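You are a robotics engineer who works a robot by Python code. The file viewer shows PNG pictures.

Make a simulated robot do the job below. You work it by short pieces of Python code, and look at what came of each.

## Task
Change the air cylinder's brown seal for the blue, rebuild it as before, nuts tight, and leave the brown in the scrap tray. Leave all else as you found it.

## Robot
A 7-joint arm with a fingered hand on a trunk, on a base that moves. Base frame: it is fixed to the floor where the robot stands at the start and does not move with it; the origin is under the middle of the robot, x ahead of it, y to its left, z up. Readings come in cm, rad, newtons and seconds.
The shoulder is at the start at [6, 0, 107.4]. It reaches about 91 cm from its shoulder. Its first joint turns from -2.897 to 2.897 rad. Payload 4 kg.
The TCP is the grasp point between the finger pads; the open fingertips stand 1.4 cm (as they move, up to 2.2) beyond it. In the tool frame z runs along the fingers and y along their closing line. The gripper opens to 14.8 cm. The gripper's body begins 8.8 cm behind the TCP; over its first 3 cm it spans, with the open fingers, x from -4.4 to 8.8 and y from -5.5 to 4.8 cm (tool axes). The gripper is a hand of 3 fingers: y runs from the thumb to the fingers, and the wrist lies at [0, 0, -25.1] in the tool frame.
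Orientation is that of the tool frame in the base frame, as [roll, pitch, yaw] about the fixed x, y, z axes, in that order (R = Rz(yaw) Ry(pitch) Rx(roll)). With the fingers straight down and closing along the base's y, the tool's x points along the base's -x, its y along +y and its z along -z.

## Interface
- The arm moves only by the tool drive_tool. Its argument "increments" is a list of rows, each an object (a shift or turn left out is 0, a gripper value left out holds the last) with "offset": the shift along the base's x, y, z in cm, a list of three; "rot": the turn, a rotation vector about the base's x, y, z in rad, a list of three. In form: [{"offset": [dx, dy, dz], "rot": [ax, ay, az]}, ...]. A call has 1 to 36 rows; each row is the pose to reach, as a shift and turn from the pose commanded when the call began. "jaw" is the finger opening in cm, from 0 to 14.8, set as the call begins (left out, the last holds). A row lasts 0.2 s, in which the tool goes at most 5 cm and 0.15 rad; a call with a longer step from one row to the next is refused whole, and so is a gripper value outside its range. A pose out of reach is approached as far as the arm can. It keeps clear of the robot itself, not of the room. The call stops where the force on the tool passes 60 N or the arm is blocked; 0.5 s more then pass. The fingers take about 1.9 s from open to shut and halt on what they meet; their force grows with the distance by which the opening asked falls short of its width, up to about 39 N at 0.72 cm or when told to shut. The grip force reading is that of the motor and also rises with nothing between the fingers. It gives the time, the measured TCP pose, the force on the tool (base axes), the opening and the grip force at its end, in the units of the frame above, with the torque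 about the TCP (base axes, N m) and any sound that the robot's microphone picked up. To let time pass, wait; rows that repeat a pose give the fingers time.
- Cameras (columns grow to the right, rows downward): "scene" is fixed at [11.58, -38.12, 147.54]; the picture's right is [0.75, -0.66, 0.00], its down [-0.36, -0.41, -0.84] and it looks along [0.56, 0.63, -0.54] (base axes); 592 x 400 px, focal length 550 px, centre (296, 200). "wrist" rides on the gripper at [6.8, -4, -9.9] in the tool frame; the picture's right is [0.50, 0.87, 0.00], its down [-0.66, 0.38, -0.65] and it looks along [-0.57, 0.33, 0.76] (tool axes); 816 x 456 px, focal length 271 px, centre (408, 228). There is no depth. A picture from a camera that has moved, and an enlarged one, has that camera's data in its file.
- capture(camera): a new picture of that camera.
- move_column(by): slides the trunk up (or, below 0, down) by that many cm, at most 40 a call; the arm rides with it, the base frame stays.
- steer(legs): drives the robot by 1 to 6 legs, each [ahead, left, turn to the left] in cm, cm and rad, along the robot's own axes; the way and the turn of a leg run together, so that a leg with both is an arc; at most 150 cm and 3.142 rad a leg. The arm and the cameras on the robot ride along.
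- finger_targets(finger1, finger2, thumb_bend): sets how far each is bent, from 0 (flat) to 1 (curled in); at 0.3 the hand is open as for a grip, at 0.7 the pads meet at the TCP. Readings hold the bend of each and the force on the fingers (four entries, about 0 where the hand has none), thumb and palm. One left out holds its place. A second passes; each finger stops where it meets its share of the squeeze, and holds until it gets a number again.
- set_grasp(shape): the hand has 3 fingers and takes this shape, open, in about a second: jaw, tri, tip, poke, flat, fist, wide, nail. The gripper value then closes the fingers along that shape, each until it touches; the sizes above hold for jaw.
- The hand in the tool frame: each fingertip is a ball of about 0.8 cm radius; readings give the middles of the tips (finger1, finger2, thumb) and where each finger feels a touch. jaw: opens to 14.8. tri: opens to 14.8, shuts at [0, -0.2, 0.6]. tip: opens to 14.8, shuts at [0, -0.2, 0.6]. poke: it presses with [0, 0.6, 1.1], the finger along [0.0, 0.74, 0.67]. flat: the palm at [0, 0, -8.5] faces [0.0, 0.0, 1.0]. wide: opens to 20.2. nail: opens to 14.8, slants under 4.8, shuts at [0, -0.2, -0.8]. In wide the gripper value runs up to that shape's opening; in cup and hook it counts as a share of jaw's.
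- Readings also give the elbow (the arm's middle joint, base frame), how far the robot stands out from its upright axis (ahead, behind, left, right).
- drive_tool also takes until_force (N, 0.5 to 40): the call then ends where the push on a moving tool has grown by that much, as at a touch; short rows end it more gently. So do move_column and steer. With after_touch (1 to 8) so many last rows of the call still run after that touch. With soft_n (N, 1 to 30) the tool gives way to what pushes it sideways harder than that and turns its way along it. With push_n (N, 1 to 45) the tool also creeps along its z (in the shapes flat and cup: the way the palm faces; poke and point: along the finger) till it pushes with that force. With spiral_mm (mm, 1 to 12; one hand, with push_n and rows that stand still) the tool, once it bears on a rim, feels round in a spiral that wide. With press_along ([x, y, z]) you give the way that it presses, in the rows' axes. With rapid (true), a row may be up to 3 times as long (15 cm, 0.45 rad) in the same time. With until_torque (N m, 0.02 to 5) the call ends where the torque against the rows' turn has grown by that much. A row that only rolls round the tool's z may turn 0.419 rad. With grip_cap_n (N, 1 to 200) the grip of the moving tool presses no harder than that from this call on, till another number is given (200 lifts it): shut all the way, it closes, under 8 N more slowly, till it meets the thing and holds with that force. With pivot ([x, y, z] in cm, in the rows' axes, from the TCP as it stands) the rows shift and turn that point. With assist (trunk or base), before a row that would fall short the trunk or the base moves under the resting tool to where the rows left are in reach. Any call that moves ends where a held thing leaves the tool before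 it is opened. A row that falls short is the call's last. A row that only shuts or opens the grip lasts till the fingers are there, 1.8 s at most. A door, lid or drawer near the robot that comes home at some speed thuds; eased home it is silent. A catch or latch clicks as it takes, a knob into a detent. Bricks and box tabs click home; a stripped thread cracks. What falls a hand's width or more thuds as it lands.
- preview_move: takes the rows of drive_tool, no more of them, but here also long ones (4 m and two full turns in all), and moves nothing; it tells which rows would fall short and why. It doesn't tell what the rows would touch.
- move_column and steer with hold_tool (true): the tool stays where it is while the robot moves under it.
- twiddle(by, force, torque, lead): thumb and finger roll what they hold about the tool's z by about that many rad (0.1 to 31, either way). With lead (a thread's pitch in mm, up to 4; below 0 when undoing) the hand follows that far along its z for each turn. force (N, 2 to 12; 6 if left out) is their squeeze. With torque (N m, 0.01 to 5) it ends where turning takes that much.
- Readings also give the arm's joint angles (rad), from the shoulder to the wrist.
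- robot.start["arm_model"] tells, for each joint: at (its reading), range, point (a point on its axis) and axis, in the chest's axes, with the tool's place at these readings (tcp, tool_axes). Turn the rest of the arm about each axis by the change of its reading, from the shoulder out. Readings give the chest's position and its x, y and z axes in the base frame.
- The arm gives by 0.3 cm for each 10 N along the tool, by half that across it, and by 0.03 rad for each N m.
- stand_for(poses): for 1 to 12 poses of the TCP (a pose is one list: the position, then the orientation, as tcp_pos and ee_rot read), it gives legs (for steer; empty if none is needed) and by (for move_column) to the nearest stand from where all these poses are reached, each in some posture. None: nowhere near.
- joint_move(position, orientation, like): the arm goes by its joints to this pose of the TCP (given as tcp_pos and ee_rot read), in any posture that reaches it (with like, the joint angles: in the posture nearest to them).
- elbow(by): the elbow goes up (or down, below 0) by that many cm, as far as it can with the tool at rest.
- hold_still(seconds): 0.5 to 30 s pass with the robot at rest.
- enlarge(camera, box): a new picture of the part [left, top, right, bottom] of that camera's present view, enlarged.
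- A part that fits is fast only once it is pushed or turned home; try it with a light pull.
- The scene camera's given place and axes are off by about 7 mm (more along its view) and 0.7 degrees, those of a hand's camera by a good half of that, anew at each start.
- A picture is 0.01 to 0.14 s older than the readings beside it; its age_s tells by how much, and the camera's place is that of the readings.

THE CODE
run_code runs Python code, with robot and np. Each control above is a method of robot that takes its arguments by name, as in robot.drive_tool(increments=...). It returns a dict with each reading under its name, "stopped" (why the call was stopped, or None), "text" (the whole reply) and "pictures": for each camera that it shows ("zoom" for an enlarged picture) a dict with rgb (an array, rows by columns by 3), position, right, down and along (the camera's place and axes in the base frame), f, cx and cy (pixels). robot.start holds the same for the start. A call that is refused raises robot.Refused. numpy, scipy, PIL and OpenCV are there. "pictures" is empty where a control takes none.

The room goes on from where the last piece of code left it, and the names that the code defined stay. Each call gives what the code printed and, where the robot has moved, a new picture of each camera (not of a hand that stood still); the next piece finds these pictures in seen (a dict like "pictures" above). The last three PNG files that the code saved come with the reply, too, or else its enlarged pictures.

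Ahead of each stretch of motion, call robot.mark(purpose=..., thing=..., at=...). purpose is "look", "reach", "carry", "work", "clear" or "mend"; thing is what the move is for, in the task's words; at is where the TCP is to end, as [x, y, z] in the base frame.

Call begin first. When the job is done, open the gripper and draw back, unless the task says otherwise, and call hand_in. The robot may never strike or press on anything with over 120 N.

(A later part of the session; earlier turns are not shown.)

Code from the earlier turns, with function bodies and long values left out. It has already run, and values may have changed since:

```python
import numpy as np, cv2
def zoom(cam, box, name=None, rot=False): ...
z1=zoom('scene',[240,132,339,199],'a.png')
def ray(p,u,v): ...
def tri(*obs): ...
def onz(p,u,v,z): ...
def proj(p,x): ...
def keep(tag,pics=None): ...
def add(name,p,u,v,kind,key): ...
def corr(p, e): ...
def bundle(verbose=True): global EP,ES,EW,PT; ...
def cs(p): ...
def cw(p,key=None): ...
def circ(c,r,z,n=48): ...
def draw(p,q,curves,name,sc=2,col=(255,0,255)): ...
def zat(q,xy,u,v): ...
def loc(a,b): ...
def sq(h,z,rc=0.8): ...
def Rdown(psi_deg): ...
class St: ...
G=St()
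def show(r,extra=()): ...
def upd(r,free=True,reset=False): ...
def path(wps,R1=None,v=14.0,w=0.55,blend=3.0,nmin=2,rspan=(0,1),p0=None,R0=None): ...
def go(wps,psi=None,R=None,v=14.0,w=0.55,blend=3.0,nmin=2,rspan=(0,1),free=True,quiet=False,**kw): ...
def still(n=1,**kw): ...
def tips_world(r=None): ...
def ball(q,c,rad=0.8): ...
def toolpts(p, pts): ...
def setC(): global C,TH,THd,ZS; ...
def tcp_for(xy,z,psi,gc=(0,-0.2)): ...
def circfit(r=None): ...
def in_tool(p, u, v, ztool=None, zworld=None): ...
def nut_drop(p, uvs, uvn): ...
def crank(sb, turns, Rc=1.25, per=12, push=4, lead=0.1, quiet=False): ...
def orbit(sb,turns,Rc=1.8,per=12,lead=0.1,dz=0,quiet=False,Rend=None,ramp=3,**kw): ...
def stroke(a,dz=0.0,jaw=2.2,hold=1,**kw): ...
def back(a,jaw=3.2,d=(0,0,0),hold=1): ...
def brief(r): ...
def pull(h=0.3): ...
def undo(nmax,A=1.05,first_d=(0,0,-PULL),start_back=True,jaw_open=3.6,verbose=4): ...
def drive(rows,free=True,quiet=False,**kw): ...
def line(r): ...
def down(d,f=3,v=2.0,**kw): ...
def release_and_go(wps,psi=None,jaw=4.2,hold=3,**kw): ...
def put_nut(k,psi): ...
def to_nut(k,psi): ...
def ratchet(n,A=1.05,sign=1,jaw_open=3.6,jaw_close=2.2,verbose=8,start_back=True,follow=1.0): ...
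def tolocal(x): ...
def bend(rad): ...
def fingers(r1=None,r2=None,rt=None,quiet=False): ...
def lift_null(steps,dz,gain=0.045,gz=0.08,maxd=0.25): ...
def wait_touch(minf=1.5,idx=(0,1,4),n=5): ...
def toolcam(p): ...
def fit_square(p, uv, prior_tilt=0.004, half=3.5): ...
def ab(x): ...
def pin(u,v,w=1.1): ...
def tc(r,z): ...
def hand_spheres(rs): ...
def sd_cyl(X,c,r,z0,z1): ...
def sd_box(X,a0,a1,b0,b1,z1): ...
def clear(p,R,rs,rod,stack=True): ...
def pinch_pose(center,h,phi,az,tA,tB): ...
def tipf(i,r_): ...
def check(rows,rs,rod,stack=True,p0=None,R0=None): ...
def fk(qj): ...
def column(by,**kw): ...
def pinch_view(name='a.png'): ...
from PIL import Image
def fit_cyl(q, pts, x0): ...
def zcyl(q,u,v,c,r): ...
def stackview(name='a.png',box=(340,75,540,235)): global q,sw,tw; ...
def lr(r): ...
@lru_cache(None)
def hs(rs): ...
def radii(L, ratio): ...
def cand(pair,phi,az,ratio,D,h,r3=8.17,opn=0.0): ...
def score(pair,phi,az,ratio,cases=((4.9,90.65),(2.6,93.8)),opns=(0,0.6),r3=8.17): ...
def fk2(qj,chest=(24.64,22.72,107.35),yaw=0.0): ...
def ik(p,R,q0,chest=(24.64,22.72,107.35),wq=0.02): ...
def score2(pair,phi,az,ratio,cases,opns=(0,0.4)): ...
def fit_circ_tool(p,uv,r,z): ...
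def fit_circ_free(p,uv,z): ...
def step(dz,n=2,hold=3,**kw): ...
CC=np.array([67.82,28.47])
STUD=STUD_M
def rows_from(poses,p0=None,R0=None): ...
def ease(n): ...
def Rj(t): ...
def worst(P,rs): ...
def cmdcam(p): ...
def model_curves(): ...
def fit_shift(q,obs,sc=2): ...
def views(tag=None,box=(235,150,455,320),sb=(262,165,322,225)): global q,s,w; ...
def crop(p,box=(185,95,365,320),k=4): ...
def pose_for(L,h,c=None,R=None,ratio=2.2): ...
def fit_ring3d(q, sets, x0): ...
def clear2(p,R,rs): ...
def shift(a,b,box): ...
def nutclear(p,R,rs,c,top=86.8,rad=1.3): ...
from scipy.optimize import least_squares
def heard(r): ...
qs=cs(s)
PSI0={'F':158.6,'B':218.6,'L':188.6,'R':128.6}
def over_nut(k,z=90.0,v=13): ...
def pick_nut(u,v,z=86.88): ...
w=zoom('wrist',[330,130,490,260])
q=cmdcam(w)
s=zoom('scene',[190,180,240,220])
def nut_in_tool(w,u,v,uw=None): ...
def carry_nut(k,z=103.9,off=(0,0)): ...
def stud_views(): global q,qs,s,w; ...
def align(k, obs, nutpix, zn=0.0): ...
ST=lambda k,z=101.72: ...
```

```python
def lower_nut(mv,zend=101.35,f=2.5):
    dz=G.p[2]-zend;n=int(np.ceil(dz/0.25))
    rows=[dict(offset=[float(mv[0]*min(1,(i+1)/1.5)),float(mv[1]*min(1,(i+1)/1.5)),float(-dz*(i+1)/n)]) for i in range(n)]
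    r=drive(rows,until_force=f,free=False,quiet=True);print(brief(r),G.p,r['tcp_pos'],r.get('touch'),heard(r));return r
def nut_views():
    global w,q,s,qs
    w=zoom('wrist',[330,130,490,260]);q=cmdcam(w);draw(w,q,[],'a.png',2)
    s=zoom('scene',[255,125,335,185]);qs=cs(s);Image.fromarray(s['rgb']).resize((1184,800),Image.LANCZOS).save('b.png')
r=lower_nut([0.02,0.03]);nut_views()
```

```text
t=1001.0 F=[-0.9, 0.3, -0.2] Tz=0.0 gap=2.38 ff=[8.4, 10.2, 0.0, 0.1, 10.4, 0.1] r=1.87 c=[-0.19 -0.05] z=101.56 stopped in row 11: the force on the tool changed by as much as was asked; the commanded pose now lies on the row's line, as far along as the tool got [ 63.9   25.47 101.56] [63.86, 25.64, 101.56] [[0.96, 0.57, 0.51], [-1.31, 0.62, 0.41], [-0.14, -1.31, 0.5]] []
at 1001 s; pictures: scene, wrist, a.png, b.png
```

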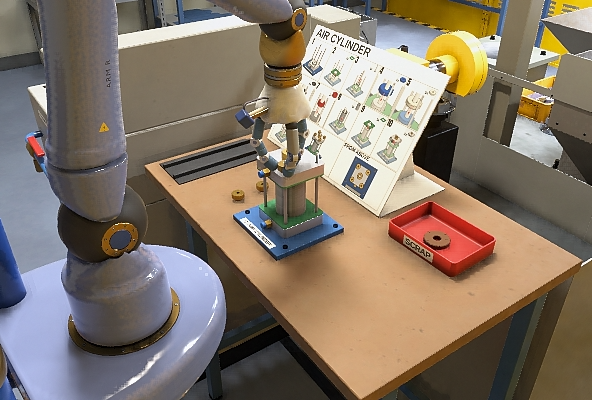

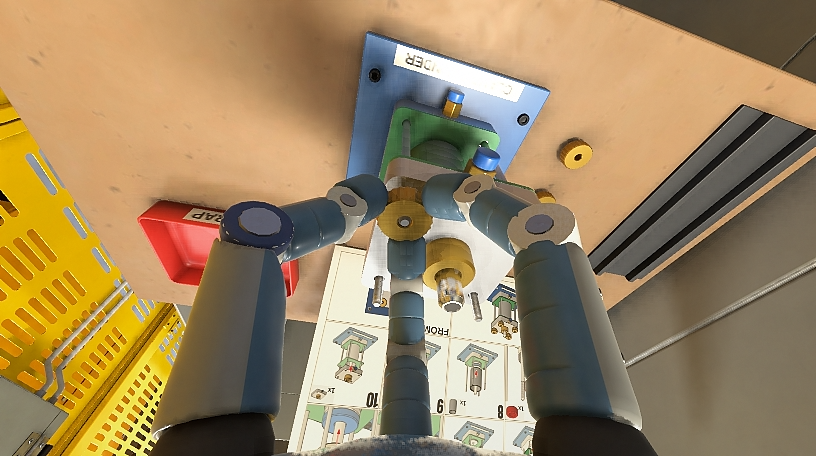

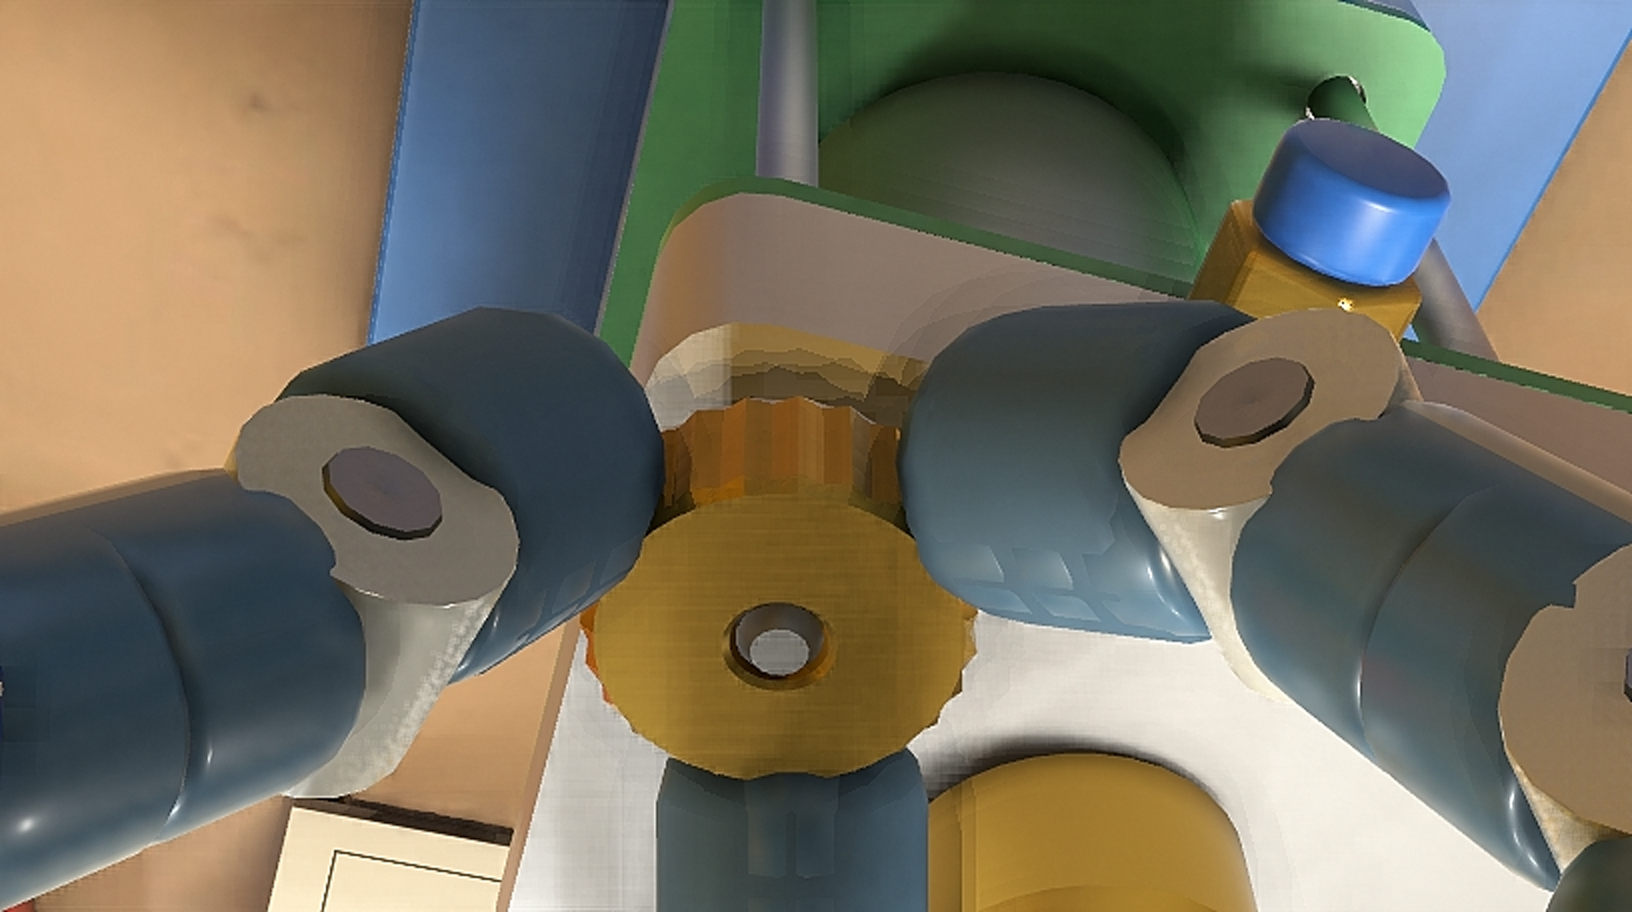

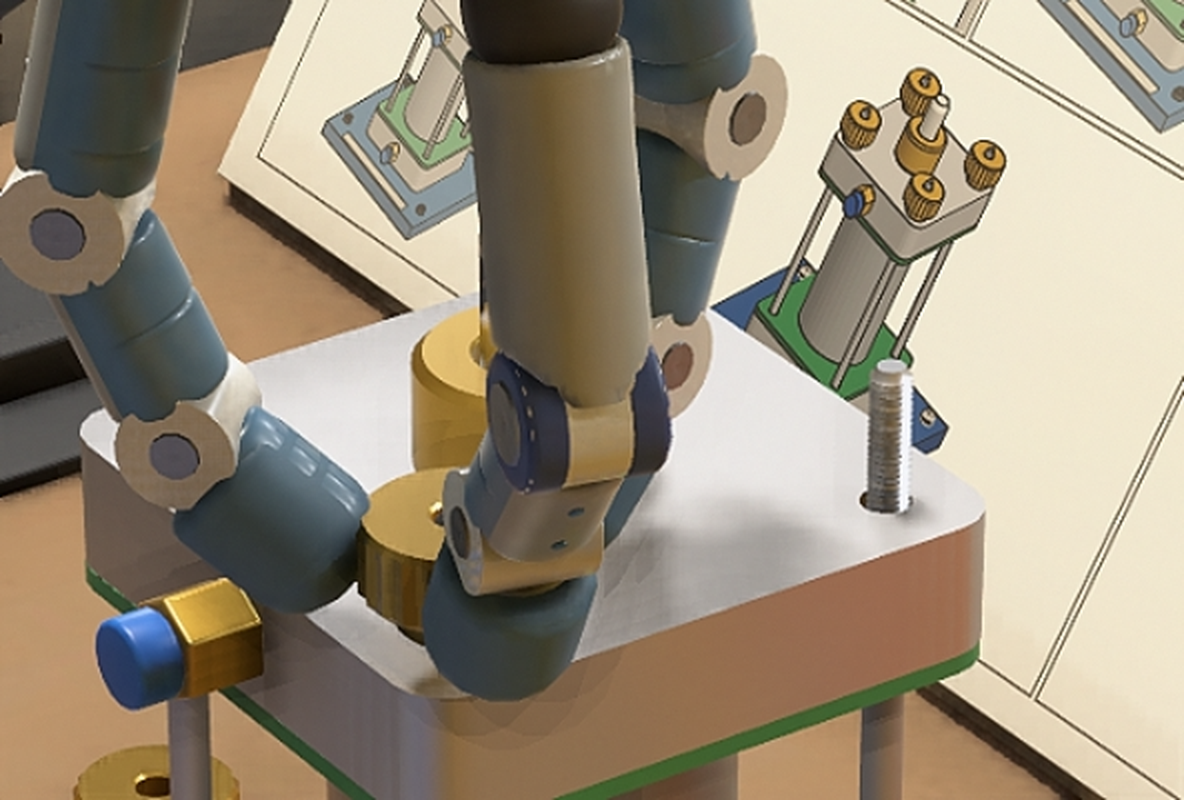

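```python
def psi_now(): 
    a=np.degrees(G.R.as_euler('xyz')[2]);return a if a>0 else a+360
def run_down(k,n,first=False,tq=0.12,push=0.0,verbose=4,A=1.05):
    for i in range(n):
        if i>0 or not first:
            a=np.radians(PSI0[k]-psi_now())
            r=back(-a,jaw=3.6)
            if r['stopped']: print('STOP back',brief(r));return 'stop'
        r=stroke(-A,-0.1*A/6.283-(push if i==0 else 0),jaw=2.2,hold=0 if (first and i==0) else 1,until_torque=tq)
        CNT[k]+=1
        if i%verbose==0 or r['stopped'] or heard(r): print(CNT[k],f'psi={psi_now():.1f}',brief(r)[:170],heard(r))
        if r['stopped']: return 'torque'
    return 'done'
CNT={k:0 for k in STUD}
robot.mark(purpose='work',thing='nut',at=[float(G.p[0]),float(G.p[1]),101.2])
wn0=w
print(run_down('F',6,first=True,push=0.06,verbose=1))
nut_views()
```

```text
1 psi=98.4 t=1002.1 F=[3.0, 2.3, 0.9] Tz=0.04 gap=2.29 ff=[7.2, 7.7, 0.0, 0.0, 6.0, 0.1] r=1.82 c=[-0.05  0.1 ] z=101.57  []
2 psi=98.5 t=1007.5 F=[2.0, 0.1, 0.3] Tz=-0.03 gap=2.62 ff=[13.0, 14.6, 0.0, 0.0, 11.1, 0.0] r=1.83 c=[-0.03  0.06] z=101.61  []
3 psi=98.5 t=1011.6 F=[3.8, 1.3, -0.1] Tz=0.02 gap=2.65 ff=[18.7, 23.5, 0.0, 0.0, 18.9, 0.0] r=1.78 c=[-0.18  0.1 ] z=101.49  []
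4 psi=98.5 t=1015.4 F=[2.7, 1.2, 0.0] Tz=0.04 gap=2.74 ff=[24.7, 24.4, 0.0, 0.1, 20.6, 0.0] r=1.74 c=[-0.12  0.12] z=101.48  []
5 psi=98.4 t=1019.1 F=[4.1, 4.4, -0.2] Tz=0.04 gap=2.66 ff=[21.4, 22.9, 0.1, 0.1, 18.9, 0.0] r=1.79 c=[-0.11  0.01] z=101.37  []
6 psi=98.5 t=1023.8 F=[2.6, 0.9, -0.4] Tz=0.04 gap=2.78 ff=[29.1, 27.5, 0.0, 0.0, 23.7, 0.1] r=1.75 c=[-0.09  0.15] z=101.41  []
done
at 1024 s; pictures: scene, wrist, a.png, b.png
```

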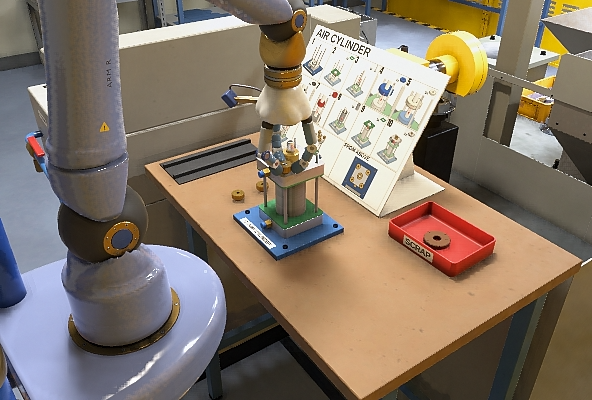

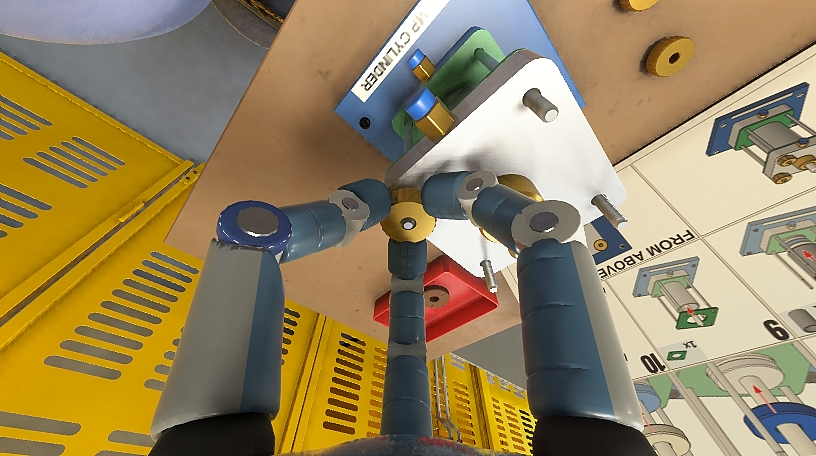

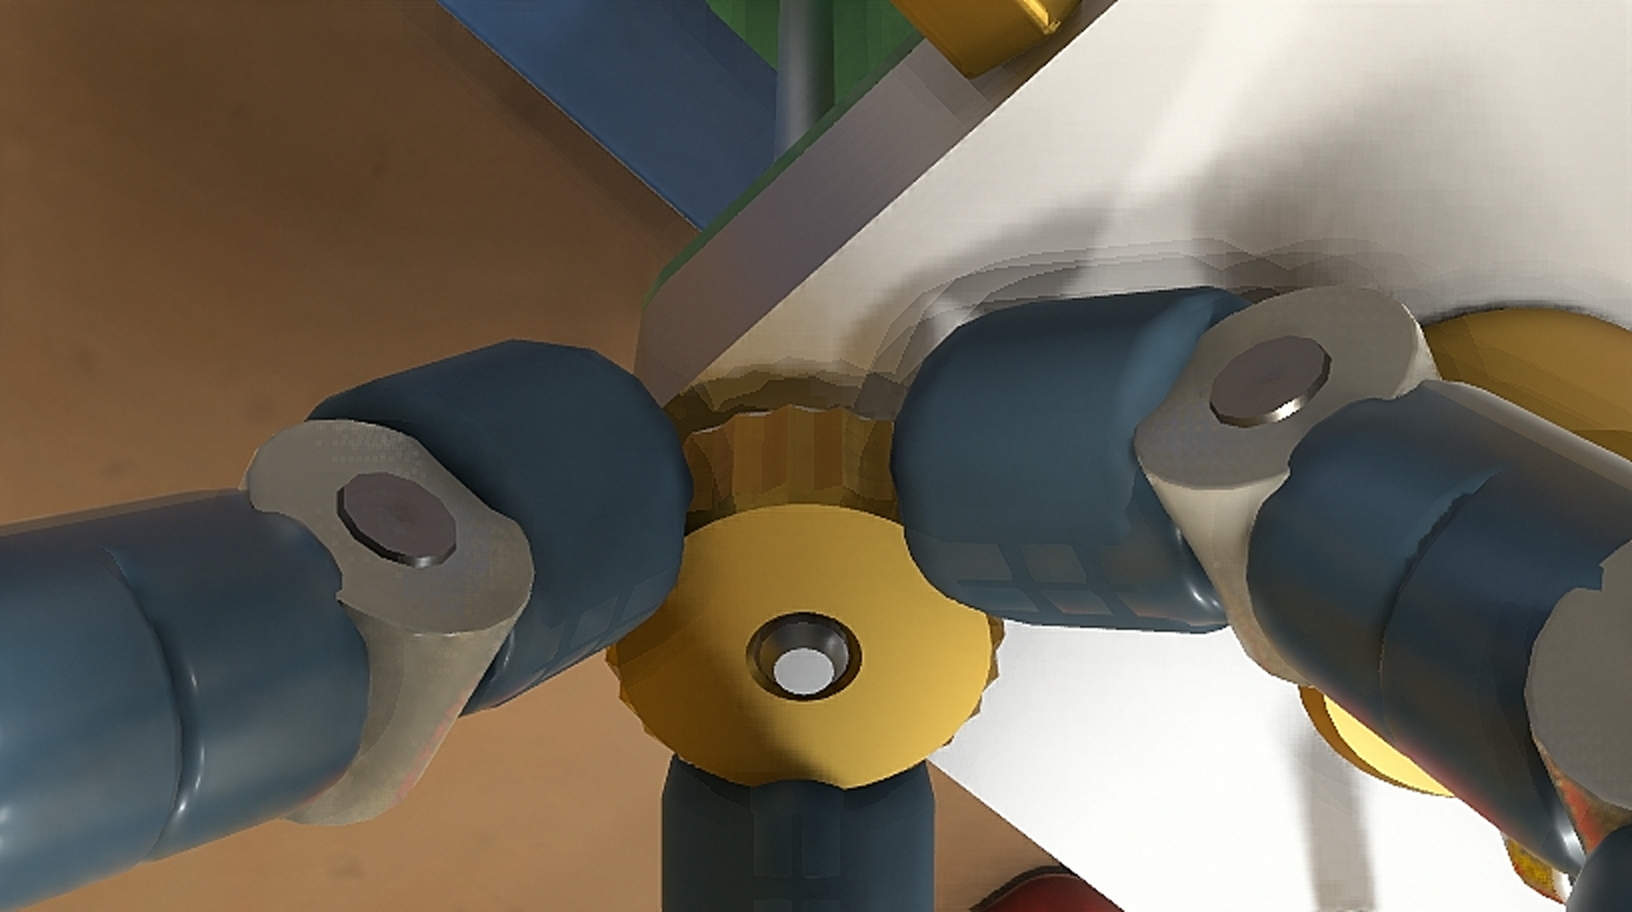

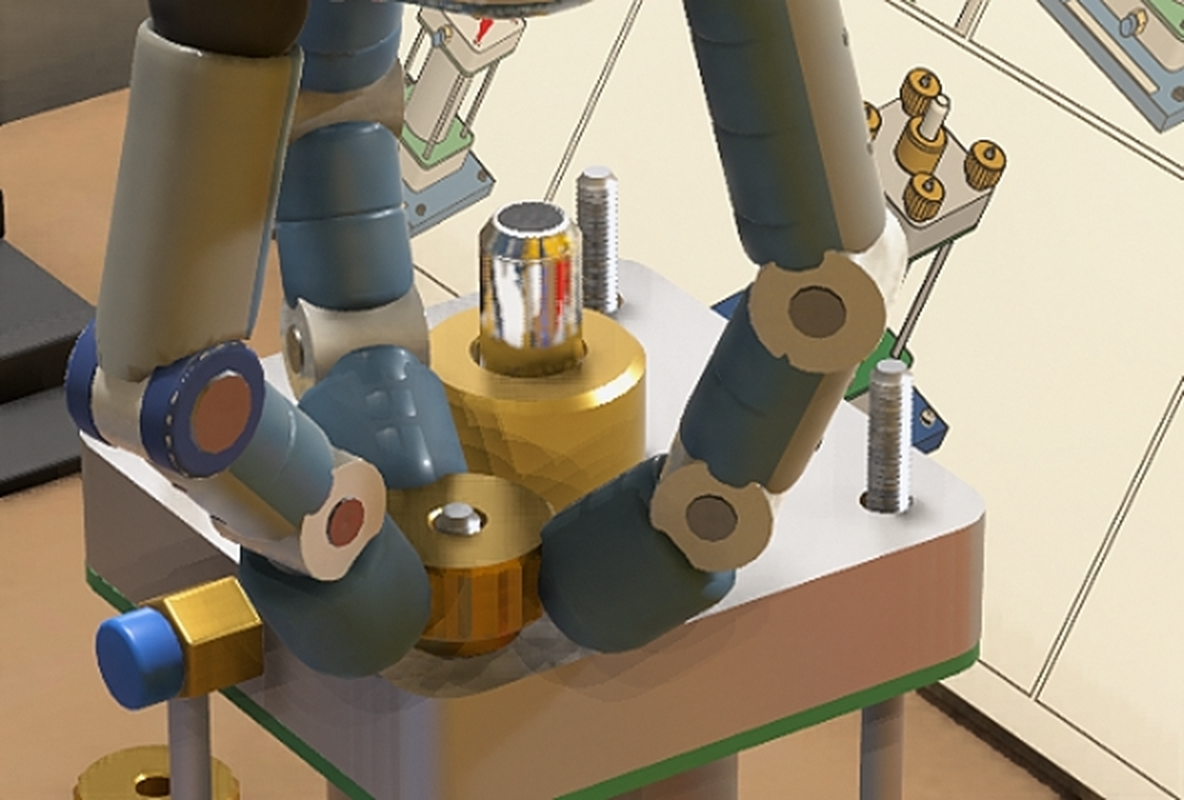

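```python
def run_down(k,n,first=False,tq=0.12,push=0.0,verbose=4,A=1.05,zmin=101.3,d0=(0,0,0)):
    Fs=[]
    for i in range(n):
        if i>0 or not first:
            a=np.radians(PSI0[k]-psi_now())
            d=np.array(d0,float) if i==0 else np.zeros(3)
            if len(Fs)>=3:
                Fm=np.mean(Fs,0);Fs=[]
                if np.linalg.norm(Fm)>2.0: d[:2]=np.clip(0.025*Fm,-0.08,0.08)
            r=back(-a,jaw=3.6,d=d)
            if r['stopped']: print('STOP back',brief(r));return 'stop'
        dz=-0.1*A/6.283 if G.p[2]>zmin else 0
        r=stroke(-A,dz-(push if i==0 else 0),jaw=2.2,hold=0 if (first and i==0) else 1,until_torque=tq)
        CNT[k]+=1;Fs.append(r['ft_force'][:2])
        if i%verbose==0 or r['stopped'] or heard(r): print(CNT[k],f'psi={psi_now():.1f}',brief(r)[:170],heard(r))
        if r['stopped']: return 'torque'
    return 'done'
print(run_down('F',14,d0=(0.08,0.04,0),verbose=3))
nut_views()
```

```text
7 psi=98.4 t=1028.2 F=[2.1, -2.9, -0.2] Tz=0.03 gap=2.84 ff=[29.7, 30.1, 0.1, 0.0, 28.8, 0.0] r=1.78 c=[ 0.03 -0.09] z=101.25  []
10 psi=98.5 t=1038.3 F=[-0.8, 0.0, 0.4] Tz=0.01 gap=2.42 ff=[6.5, 7.3, 0.0, 0.0, 7.1, 0.1] r=1.91 c=[-0.07  0.04] z=101.38  []
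13 psi=98.5 t=1049.6 F=[3.1, -0.7, 0.4] Tz=0.0 gap=2.66 ff=[23.6, 22.6, 0.0, 0.0, 21.0, 0.0] r=1.75 c=[0.   0.03] z=101.27  []
16 psi=98.5 t=1060.9 F=[2.3, -1.2, -0.1] Tz=0.03 gap=2.57 ff=[15.3, 17.4, 0.1, 0.0, 15.2, 0.0] r=1.79 c=[-0.15 -0.01] z=101.26  []
19 psi=98.4 t=1073.6 F=[1.5, 2.7, 0.1] Tz=0.04 gap=2.59 ff=[17.6, 19.0, 0.0, 0.1, 18.0, 0.0] r=1.79 c=[ 0.01 -0.04] z=101.2  []
done
at 1078 s; pictures: scene, wrist, a.png, b.png
```

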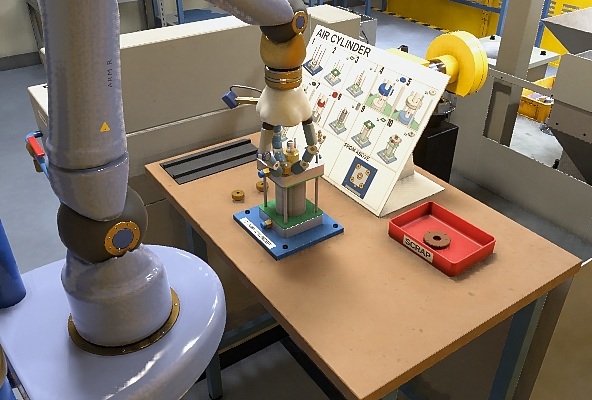

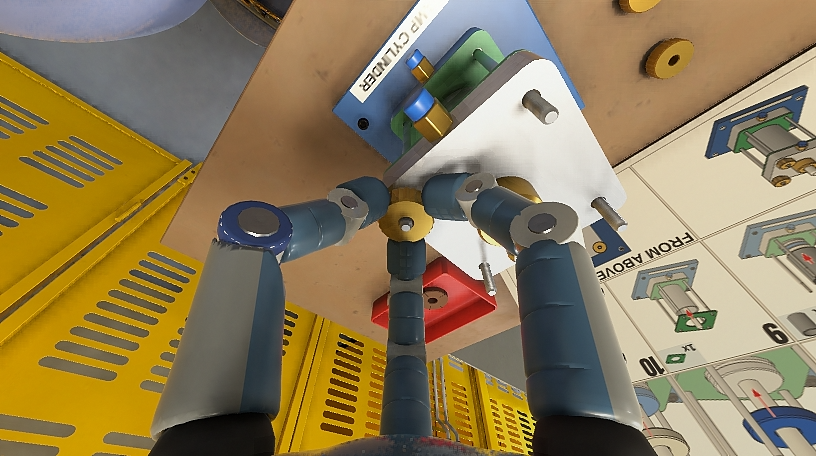

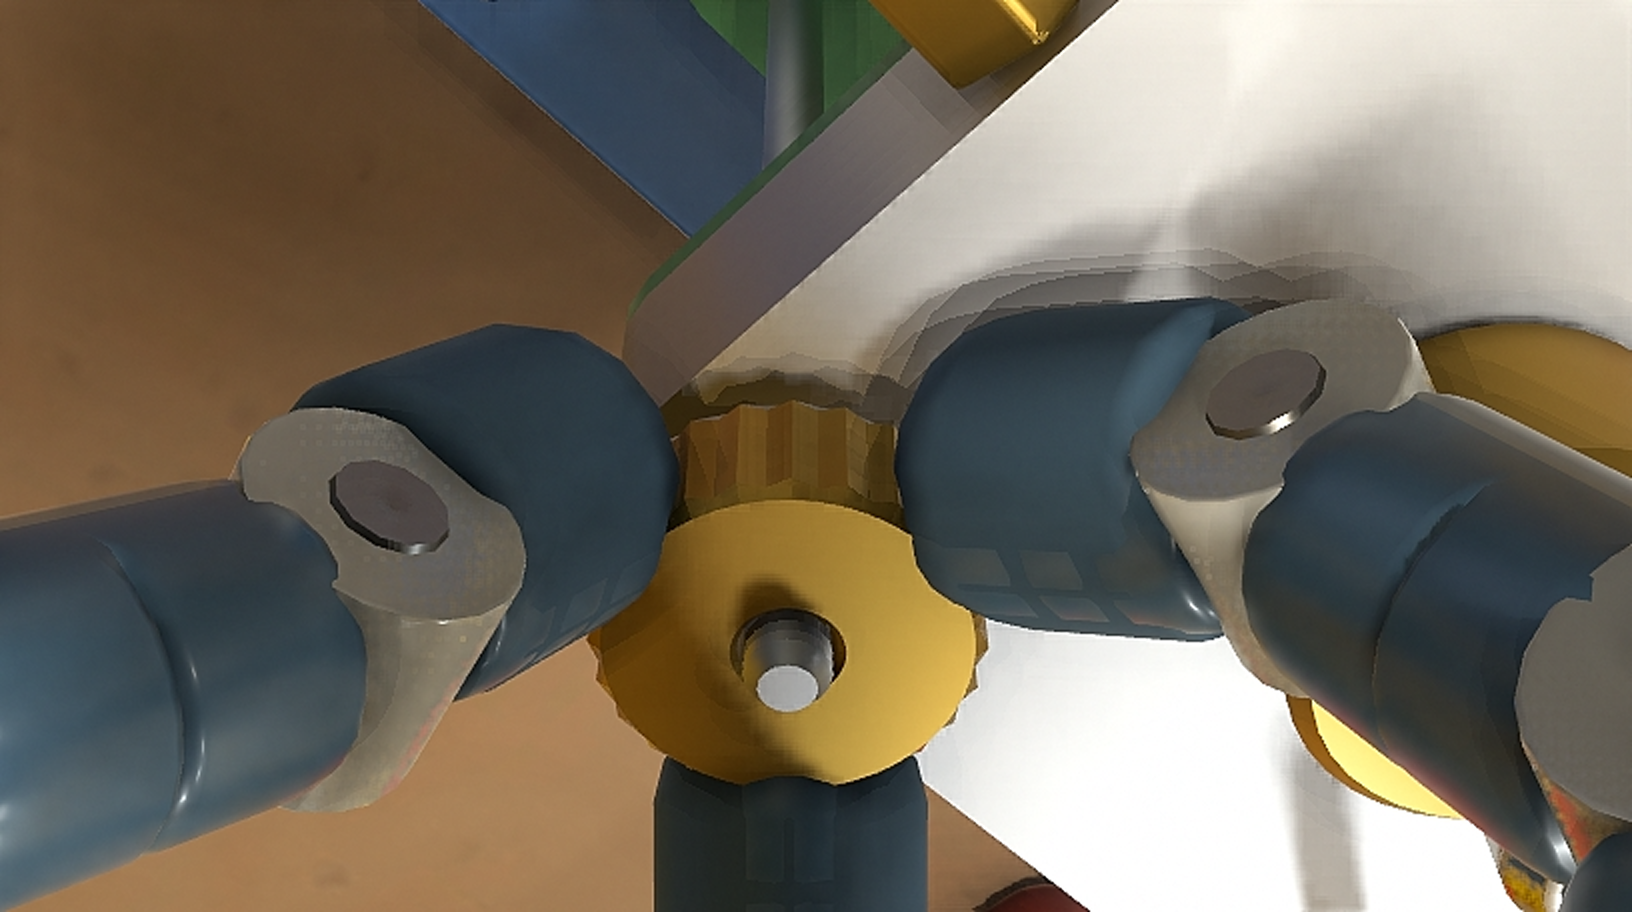

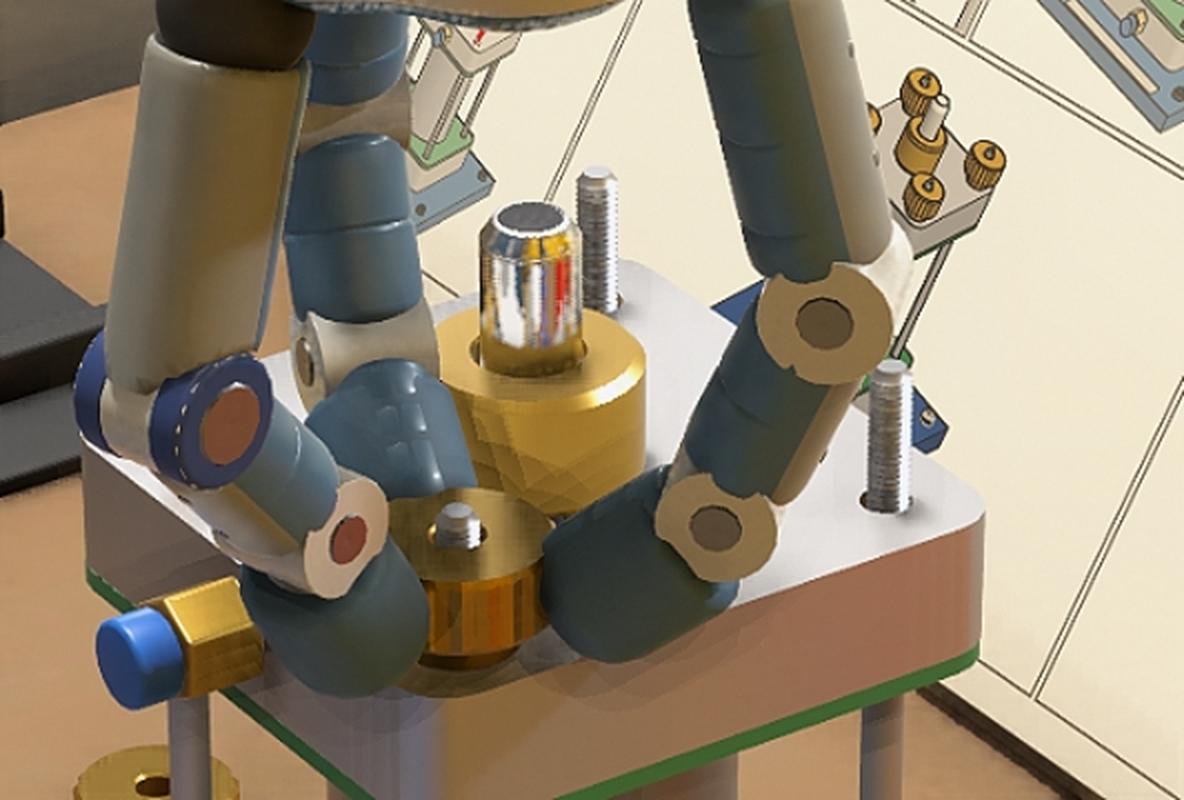

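```python
print(run_down('F',11,verbose=1))
print(G.last['text'])
nut_views()
```

```text
21 psi=98.4 t=1081.2 F=[0.0, -4.3, 0.6] Tz=0.05 gap=2.53 ff=[13.6, 14.7, 0.0, 0.0, 15.8, 0.0] r=1.81 c=[-0.07  0.04] z=101.04  []
22 psi=98.4 t=1085.5 F=[0.9, 3.1, -0.3] Tz=0.03 gap=2.64 ff=[22.7, 21.9, 0.1, 0.1, 21.6, 0.0] r=1.76 c=[-0.04 -0.02] z=101.23  []
23 psi=98.5 t=1089.1 F=[0.9, -0.9, -0.2] Tz=0.04 gap=2.76 ff=[21.4, 21.7, 0.0, 0.0, 19.5, 0.0] r=1.78 c=[-0.04  0.08] z=101.18  []
24 psi=98.4 t=1093.1 F=[-1.1, -1.9, -0.3] Tz=0.04 gap=2.52 ff=[16.4, 14.6, 0.0, 0.0, 16.8, 0.0] r=1.82 c=[ 0.13 -0.04] z=101.17  []
25 psi=98.5 t=1096.7 F=[1.6, -2.0, -1.2] Tz=0.03 gap=2.5 ff=[13.0, 15.1, 0.1, 0.1, 13.5, 0.0] r=1.79 c=[-0.06  0.02] z=101.21  []
26 psi=98.4 t=1100.5 F=[-0.7, 1.3, 2.4] Tz=-0.01 gap=2.12 ff=[5.2, 4.1, 0.1, 0.1, 3.0, 0.0] r=1.59 c=[ 0.06 -0.02] z=101.4  []
27 psi=98.4 t=1104.3 F=[2.0, 1.4, 0.3] Tz=0.08 gap=2.6 ff=[19.0, 19.8, 0.0, 0.0, 18.1, 0.0] r=1.80 c=[-0.04 -0.05] z=101.08  []
28 psi=98.4 t=1107.9 F=[-2.0, -0.7, -0.4] Tz=0.06 gap=2.52 ff=[13.7, 13.0, 0.0, 0.0, 13.3, 0.0] r=1.79 c=[ 0.06 -0.05] z=101.19  []
29 psi=98.5 t=1112.4 F=[-1.1, 2.8, 0.1] Tz=0.03 gap=2.57 ff=[13.8, 16.1, 0.0, 0.0, 16.3, 0.0] r=1.79 c=[-0.07 -0.02] z=101.12  []
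30 psi=98.4 t=1117.4 F=[-0.2, 0.4, -3.0] Tz=0.09 gap=2.46 ff=[11.6, 11.5, 0.1, 0.0, 11.1, 0.0] r=1.80 c=[-0.03  0.03] z=101.06  []
31 psi=98.7 t=1122.2 F=[1.1, 2.9, 0.4] Tz=0.15 gap=2.35 ff=[8.3, 10.9, 0.0, 0.0, 7.7, 0.1] r=1.88 c=[-0.   -0.07] z=101.31 stopped in row 4: the torque grew by the amount asked; the  []
torque
time: 1122.2
tcp_pos: [64.0, 25.62, 101.31]
ee_rot: [3.139, 0.002, 1.723]
ft_force: [1.1, 2.9, 0.4]
torque: [-0.01, -0.03, 0.15]
finger_gap: 2.35
finger_force: 9.7
shape: tip
bend: [0.65, 0.64, 0.63]
finger forces: [8.3, 10.9, 0.0, 0.0, 7.7, 0.1]
fingertips: [[1.67, 0.78, 0.55], [-1.5, 1.06, 0.6], [-0.05, -1.95, 0.54]]
touch: [[1.13, 0.55, 0.46], [-1.1, 0.81, 0.5], [-0.04, -1.33, 0.51]]
joint angles: [-0.045, 0.007, 0.047, 2.107, -0.002, 1.023, -0.065]
elbow: [34.53, 23.24, 140.14]
joints allow a turn about the tool's z of: [2.967, -2.793]
trunk travel left (down, up): [-49.8, 9.2]
robot x, y, heading: [24.73, 22.64, -0.002]
stands out: [44.4, 30.8, 33.0, 28.8]
chest position: [24.59, 22.71, 106.27]
chest axes: [[1.0, -0.0056, -0.0003], [0.0056, 1.0, -0.0003], [0.0003, 0.0003, 1.0]]
stopped in row 4: the torque grew by the amount asked; the commanded pose is now the measured one
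at 1122 s; pictures: scene, wrist, a.png, b.png
```

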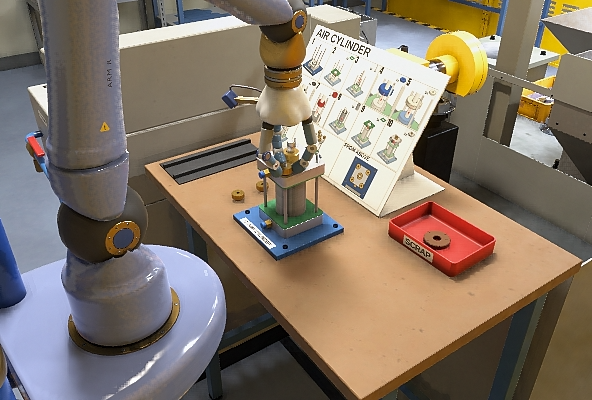

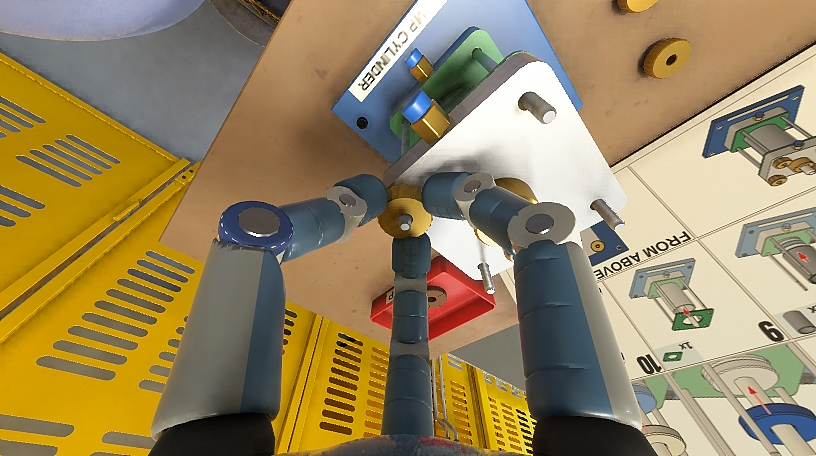

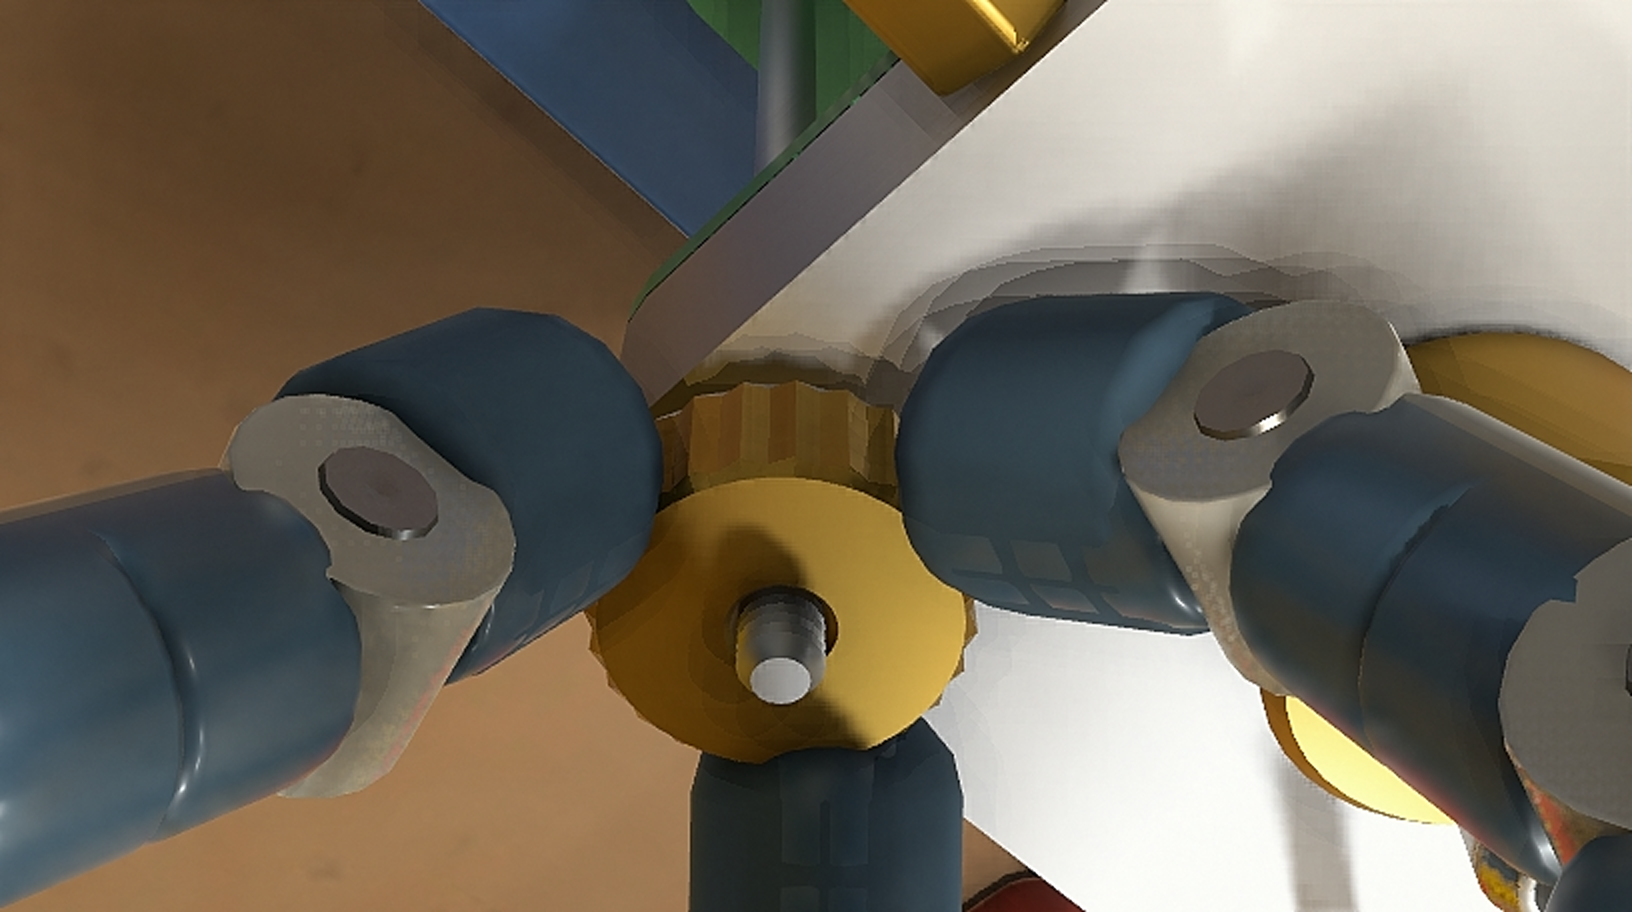

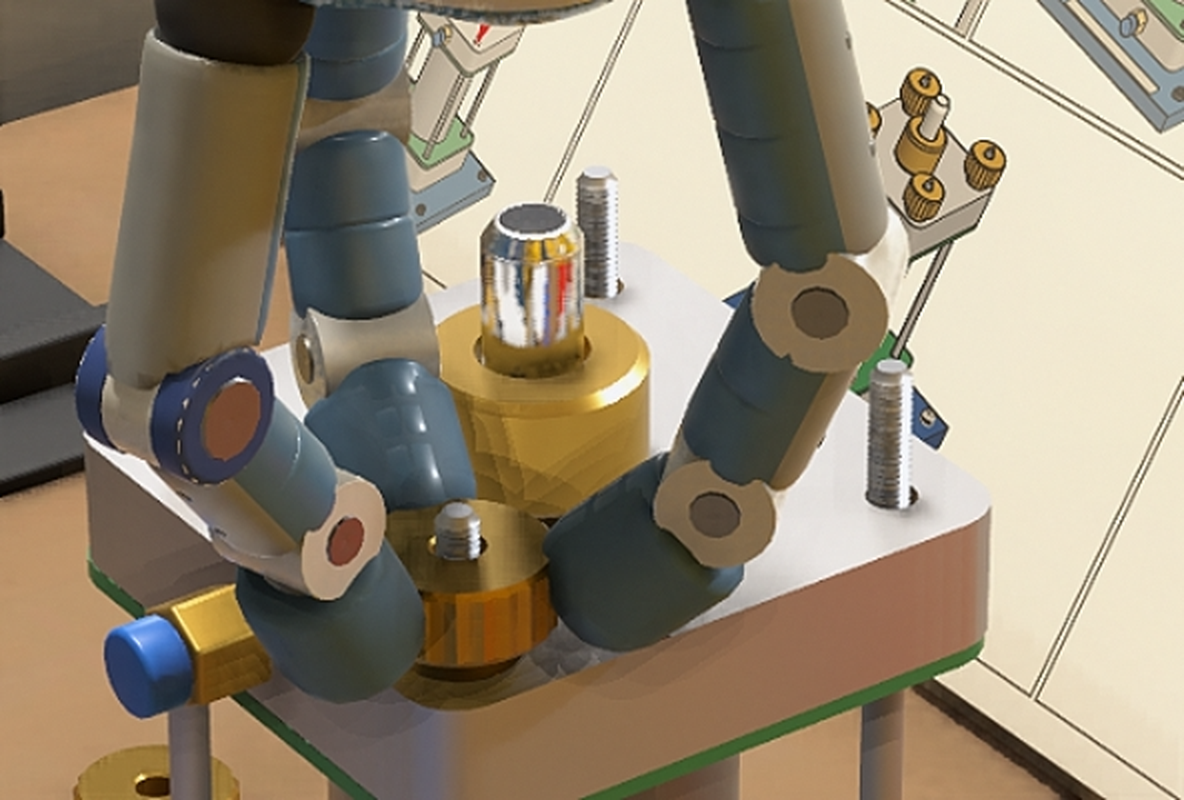

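```python
for k,v in list(globals().items()):
    if isinstance(v,dict) and 'rgb' in v and np.linalg.norm(np.array(v['position'])-[11.58,-38.12,147.54])<3:
        sc=v['f']/550;l=296-v['cx']/sc;t=200-v['cy']/sc
        print(k,round(sc,2),[round(x,1) for x in (l,t,l+v['rgb'].shape[1]/sc,t+v['rgb'].shape[0]/sc)])
```

```text
S0 1.0 [-0.3, -0.2, 592.3, 400.2]
z1 5.96 [239.9, 131.9, 339.1, 199.0]
z2 4.93 [224.9, 190.0, 345.0, 271.1]
z5 5.96 [350.0, 295.1, 449.2, 362.2]
z6 3.94 [139.9, 119.8, 290.0, 221.2]
z9 4.21 [379.8, 190.0, 520.5, 285.1]
h1 1.67 [232.3, 129.9, 587.9, 370.1]
S1 1.0 [-0.3, -0.2, 592.3, 400.2]
y4 3.28 [299.7, 39.8, 480.5, 162.0]
x3 3.33 [236.2, 59.9, 413.9, 180.0]
s 6.66 [250.6, 124.9, 339.4, 185.0]
k1 4.93 [149.9, 129.9, 270.0, 211.1]
k3 3.33 [346.2, 200.0, 524.0, 320.1]
e1 5.96 [239.9, 124.9, 339.1, 192.0]
e2 5.96 [239.9, 124.9, 339.1, 192.0]
st0 5.96 [244.9, 165.0, 344.1, 232.0]
qq 4.0 [165.9, 59.9, 314.0, 160.0]
sh 6.66 [273.1, 74.9, 362.0, 134.9]
s1 5.96 [244.9, 165.0, 344.1, 232.0]
s2 4.44 [213.3, 124.9, 346.6, 215.0]
S 1.0 [-0.3, -0.2, 592.3, 400.2]
qs 6.66 [250.6, 124.9, 339.4, 185.0]
s_pre 15.99 [276.5, 176.5, 313.5, 201.5]
s_cap 5.33 [239.5, 114.9, 350.6, 190.0]
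at 1122 s; pictures: none, as the robot has not moved
```

```python
BOX1=[240,132,339,199]
s=zoom('scene',BOX1);print(s['f'],s['cx'],s['cy'],z1['f'],z1['cx'],z1['cy'])
def cmp(a,b,box=(60,20,560,330),sc=2,name='a.png'):
    x0,y0,x1,y1=box
    im=np.vstack([a['rgb'][y0:y1,x0:x1],b['rgb'][y0:y1,x0:x1]])
    Image.fromarray(im).resize((im.shape[1]*sc,im.shape[0]*sc),Image.LANCZOS).save(name)
cmp(z1,s)
```

```text
3280.6 334.8 406.0 3280.6 334.8 406.0
at 1122 s; pictures: a.png
```

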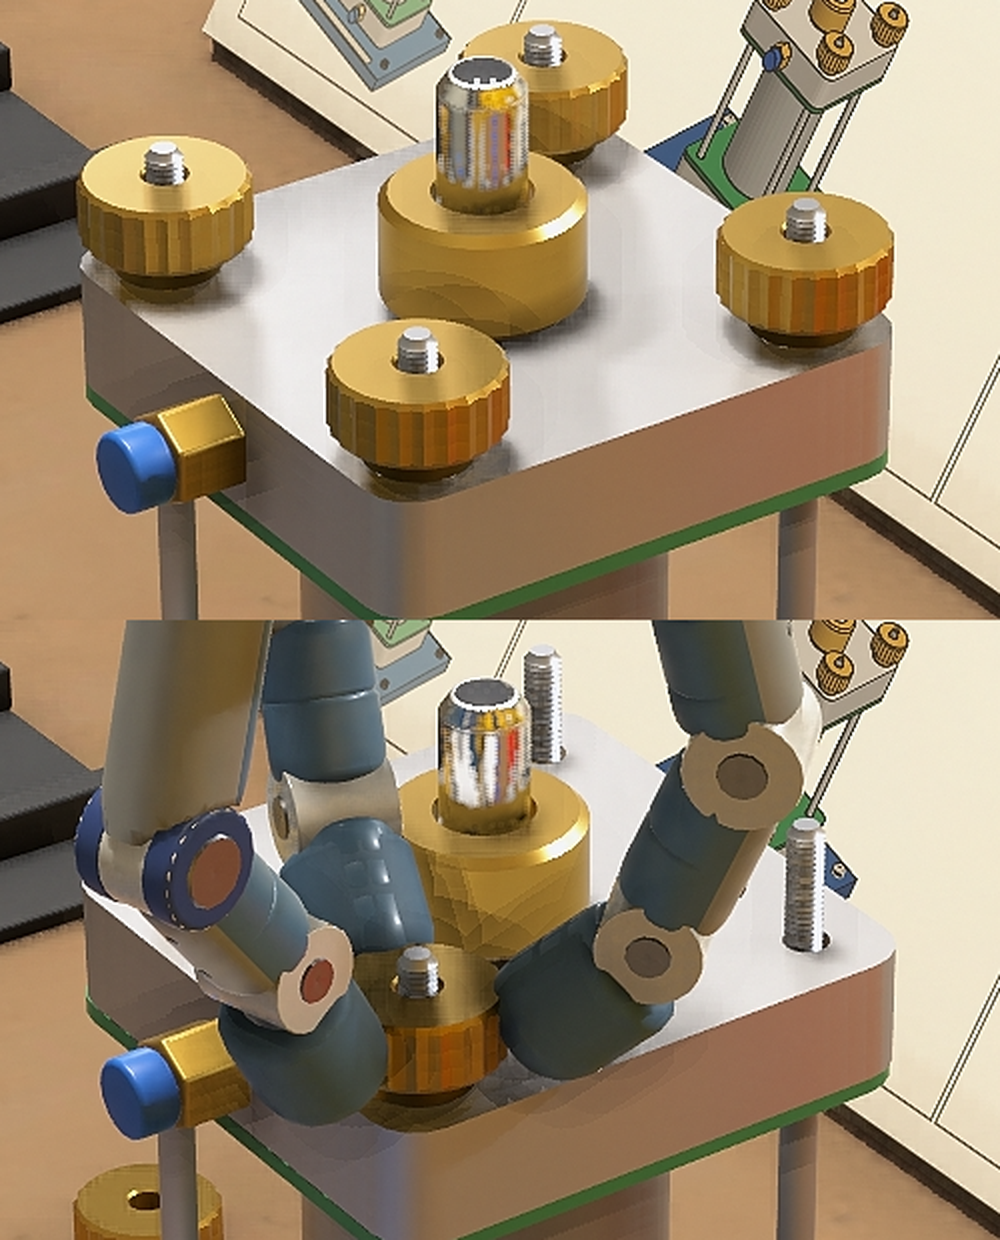

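```python
robot.mark(purpose='mend',thing='nut',at=[float(G.p[0]),float(G.p[1]),101.3])
for i in range(5):
    if i>0:
        r=back(1.05,jaw=3.6)
    r=stroke(1.05,0.0,jaw=2.2,hold=0 if i==0 else 1);CNT['F']-=1
    print(CNT['F'],f'psi={psi_now():.1f}',brief(r)[:170],heard(r))
    if r['stopped']: break
robot.mark(purpose='clear',thing='nut',at=[float(G.p[0]),float(G.p[1]),105.6])
rows=[dict(offset=[0,0,0])]+path([G.p+[0,0,4.4]],v=10)
r=drive(rows,jaw=4.2,quiet=True)
s=zoom('scene',BOX1);cmp(z1,s)
```

```text
30 psi=158.9 t=1123.3 F=[1.0, 1.4, 1.7] Tz=-0.05 gap=2.35 ff=[8.6, 6.2, 0.0, 0.1, 7.7, 0.0] r=1.91 c=[ 0.04 -0.13] z=101.25  []
29 psi=158.7 t=1127.1 F=[-1.7, 1.2, -0.1] Tz=-0.06 gap=2.55 ff=[14.3, 14.3, 0.0, 0.0, 15.3, 0.1] r=1.85 c=[ 0.01 -0.07] z=101.16  []
28 psi=158.7 t=1130.9 F=[-1.4, -1.5, -0.3] Tz=-0.05 gap=2.52 ff=[14.0, 11.9, 0.0, 0.1, 15.2, 0.0] r=1.82 c=[-0.04 -0.06] z=101.28  []
27 psi=158.6 t=1134.7 F=[-3.5, 0.5, -0.2] Tz=-0.05 gap=2.61 ff=[17.3, 17.6, 0.0, 0.0, 20.1, 0.1] r=1.76 c=[-0.16 -0.05] z=101.24  []
26 psi=158.6 t=1138.5 F=[2.2, -1.8, 0.1] Tz=-0.04 gap=2.54 ff=[19.8, 17.7, 0.0, 0.0, 19.5, 0.1] r=1.80 c=[0.02 0.02] z=101.27  []
at 1141 s; pictures: scene, wrist, a.png
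```

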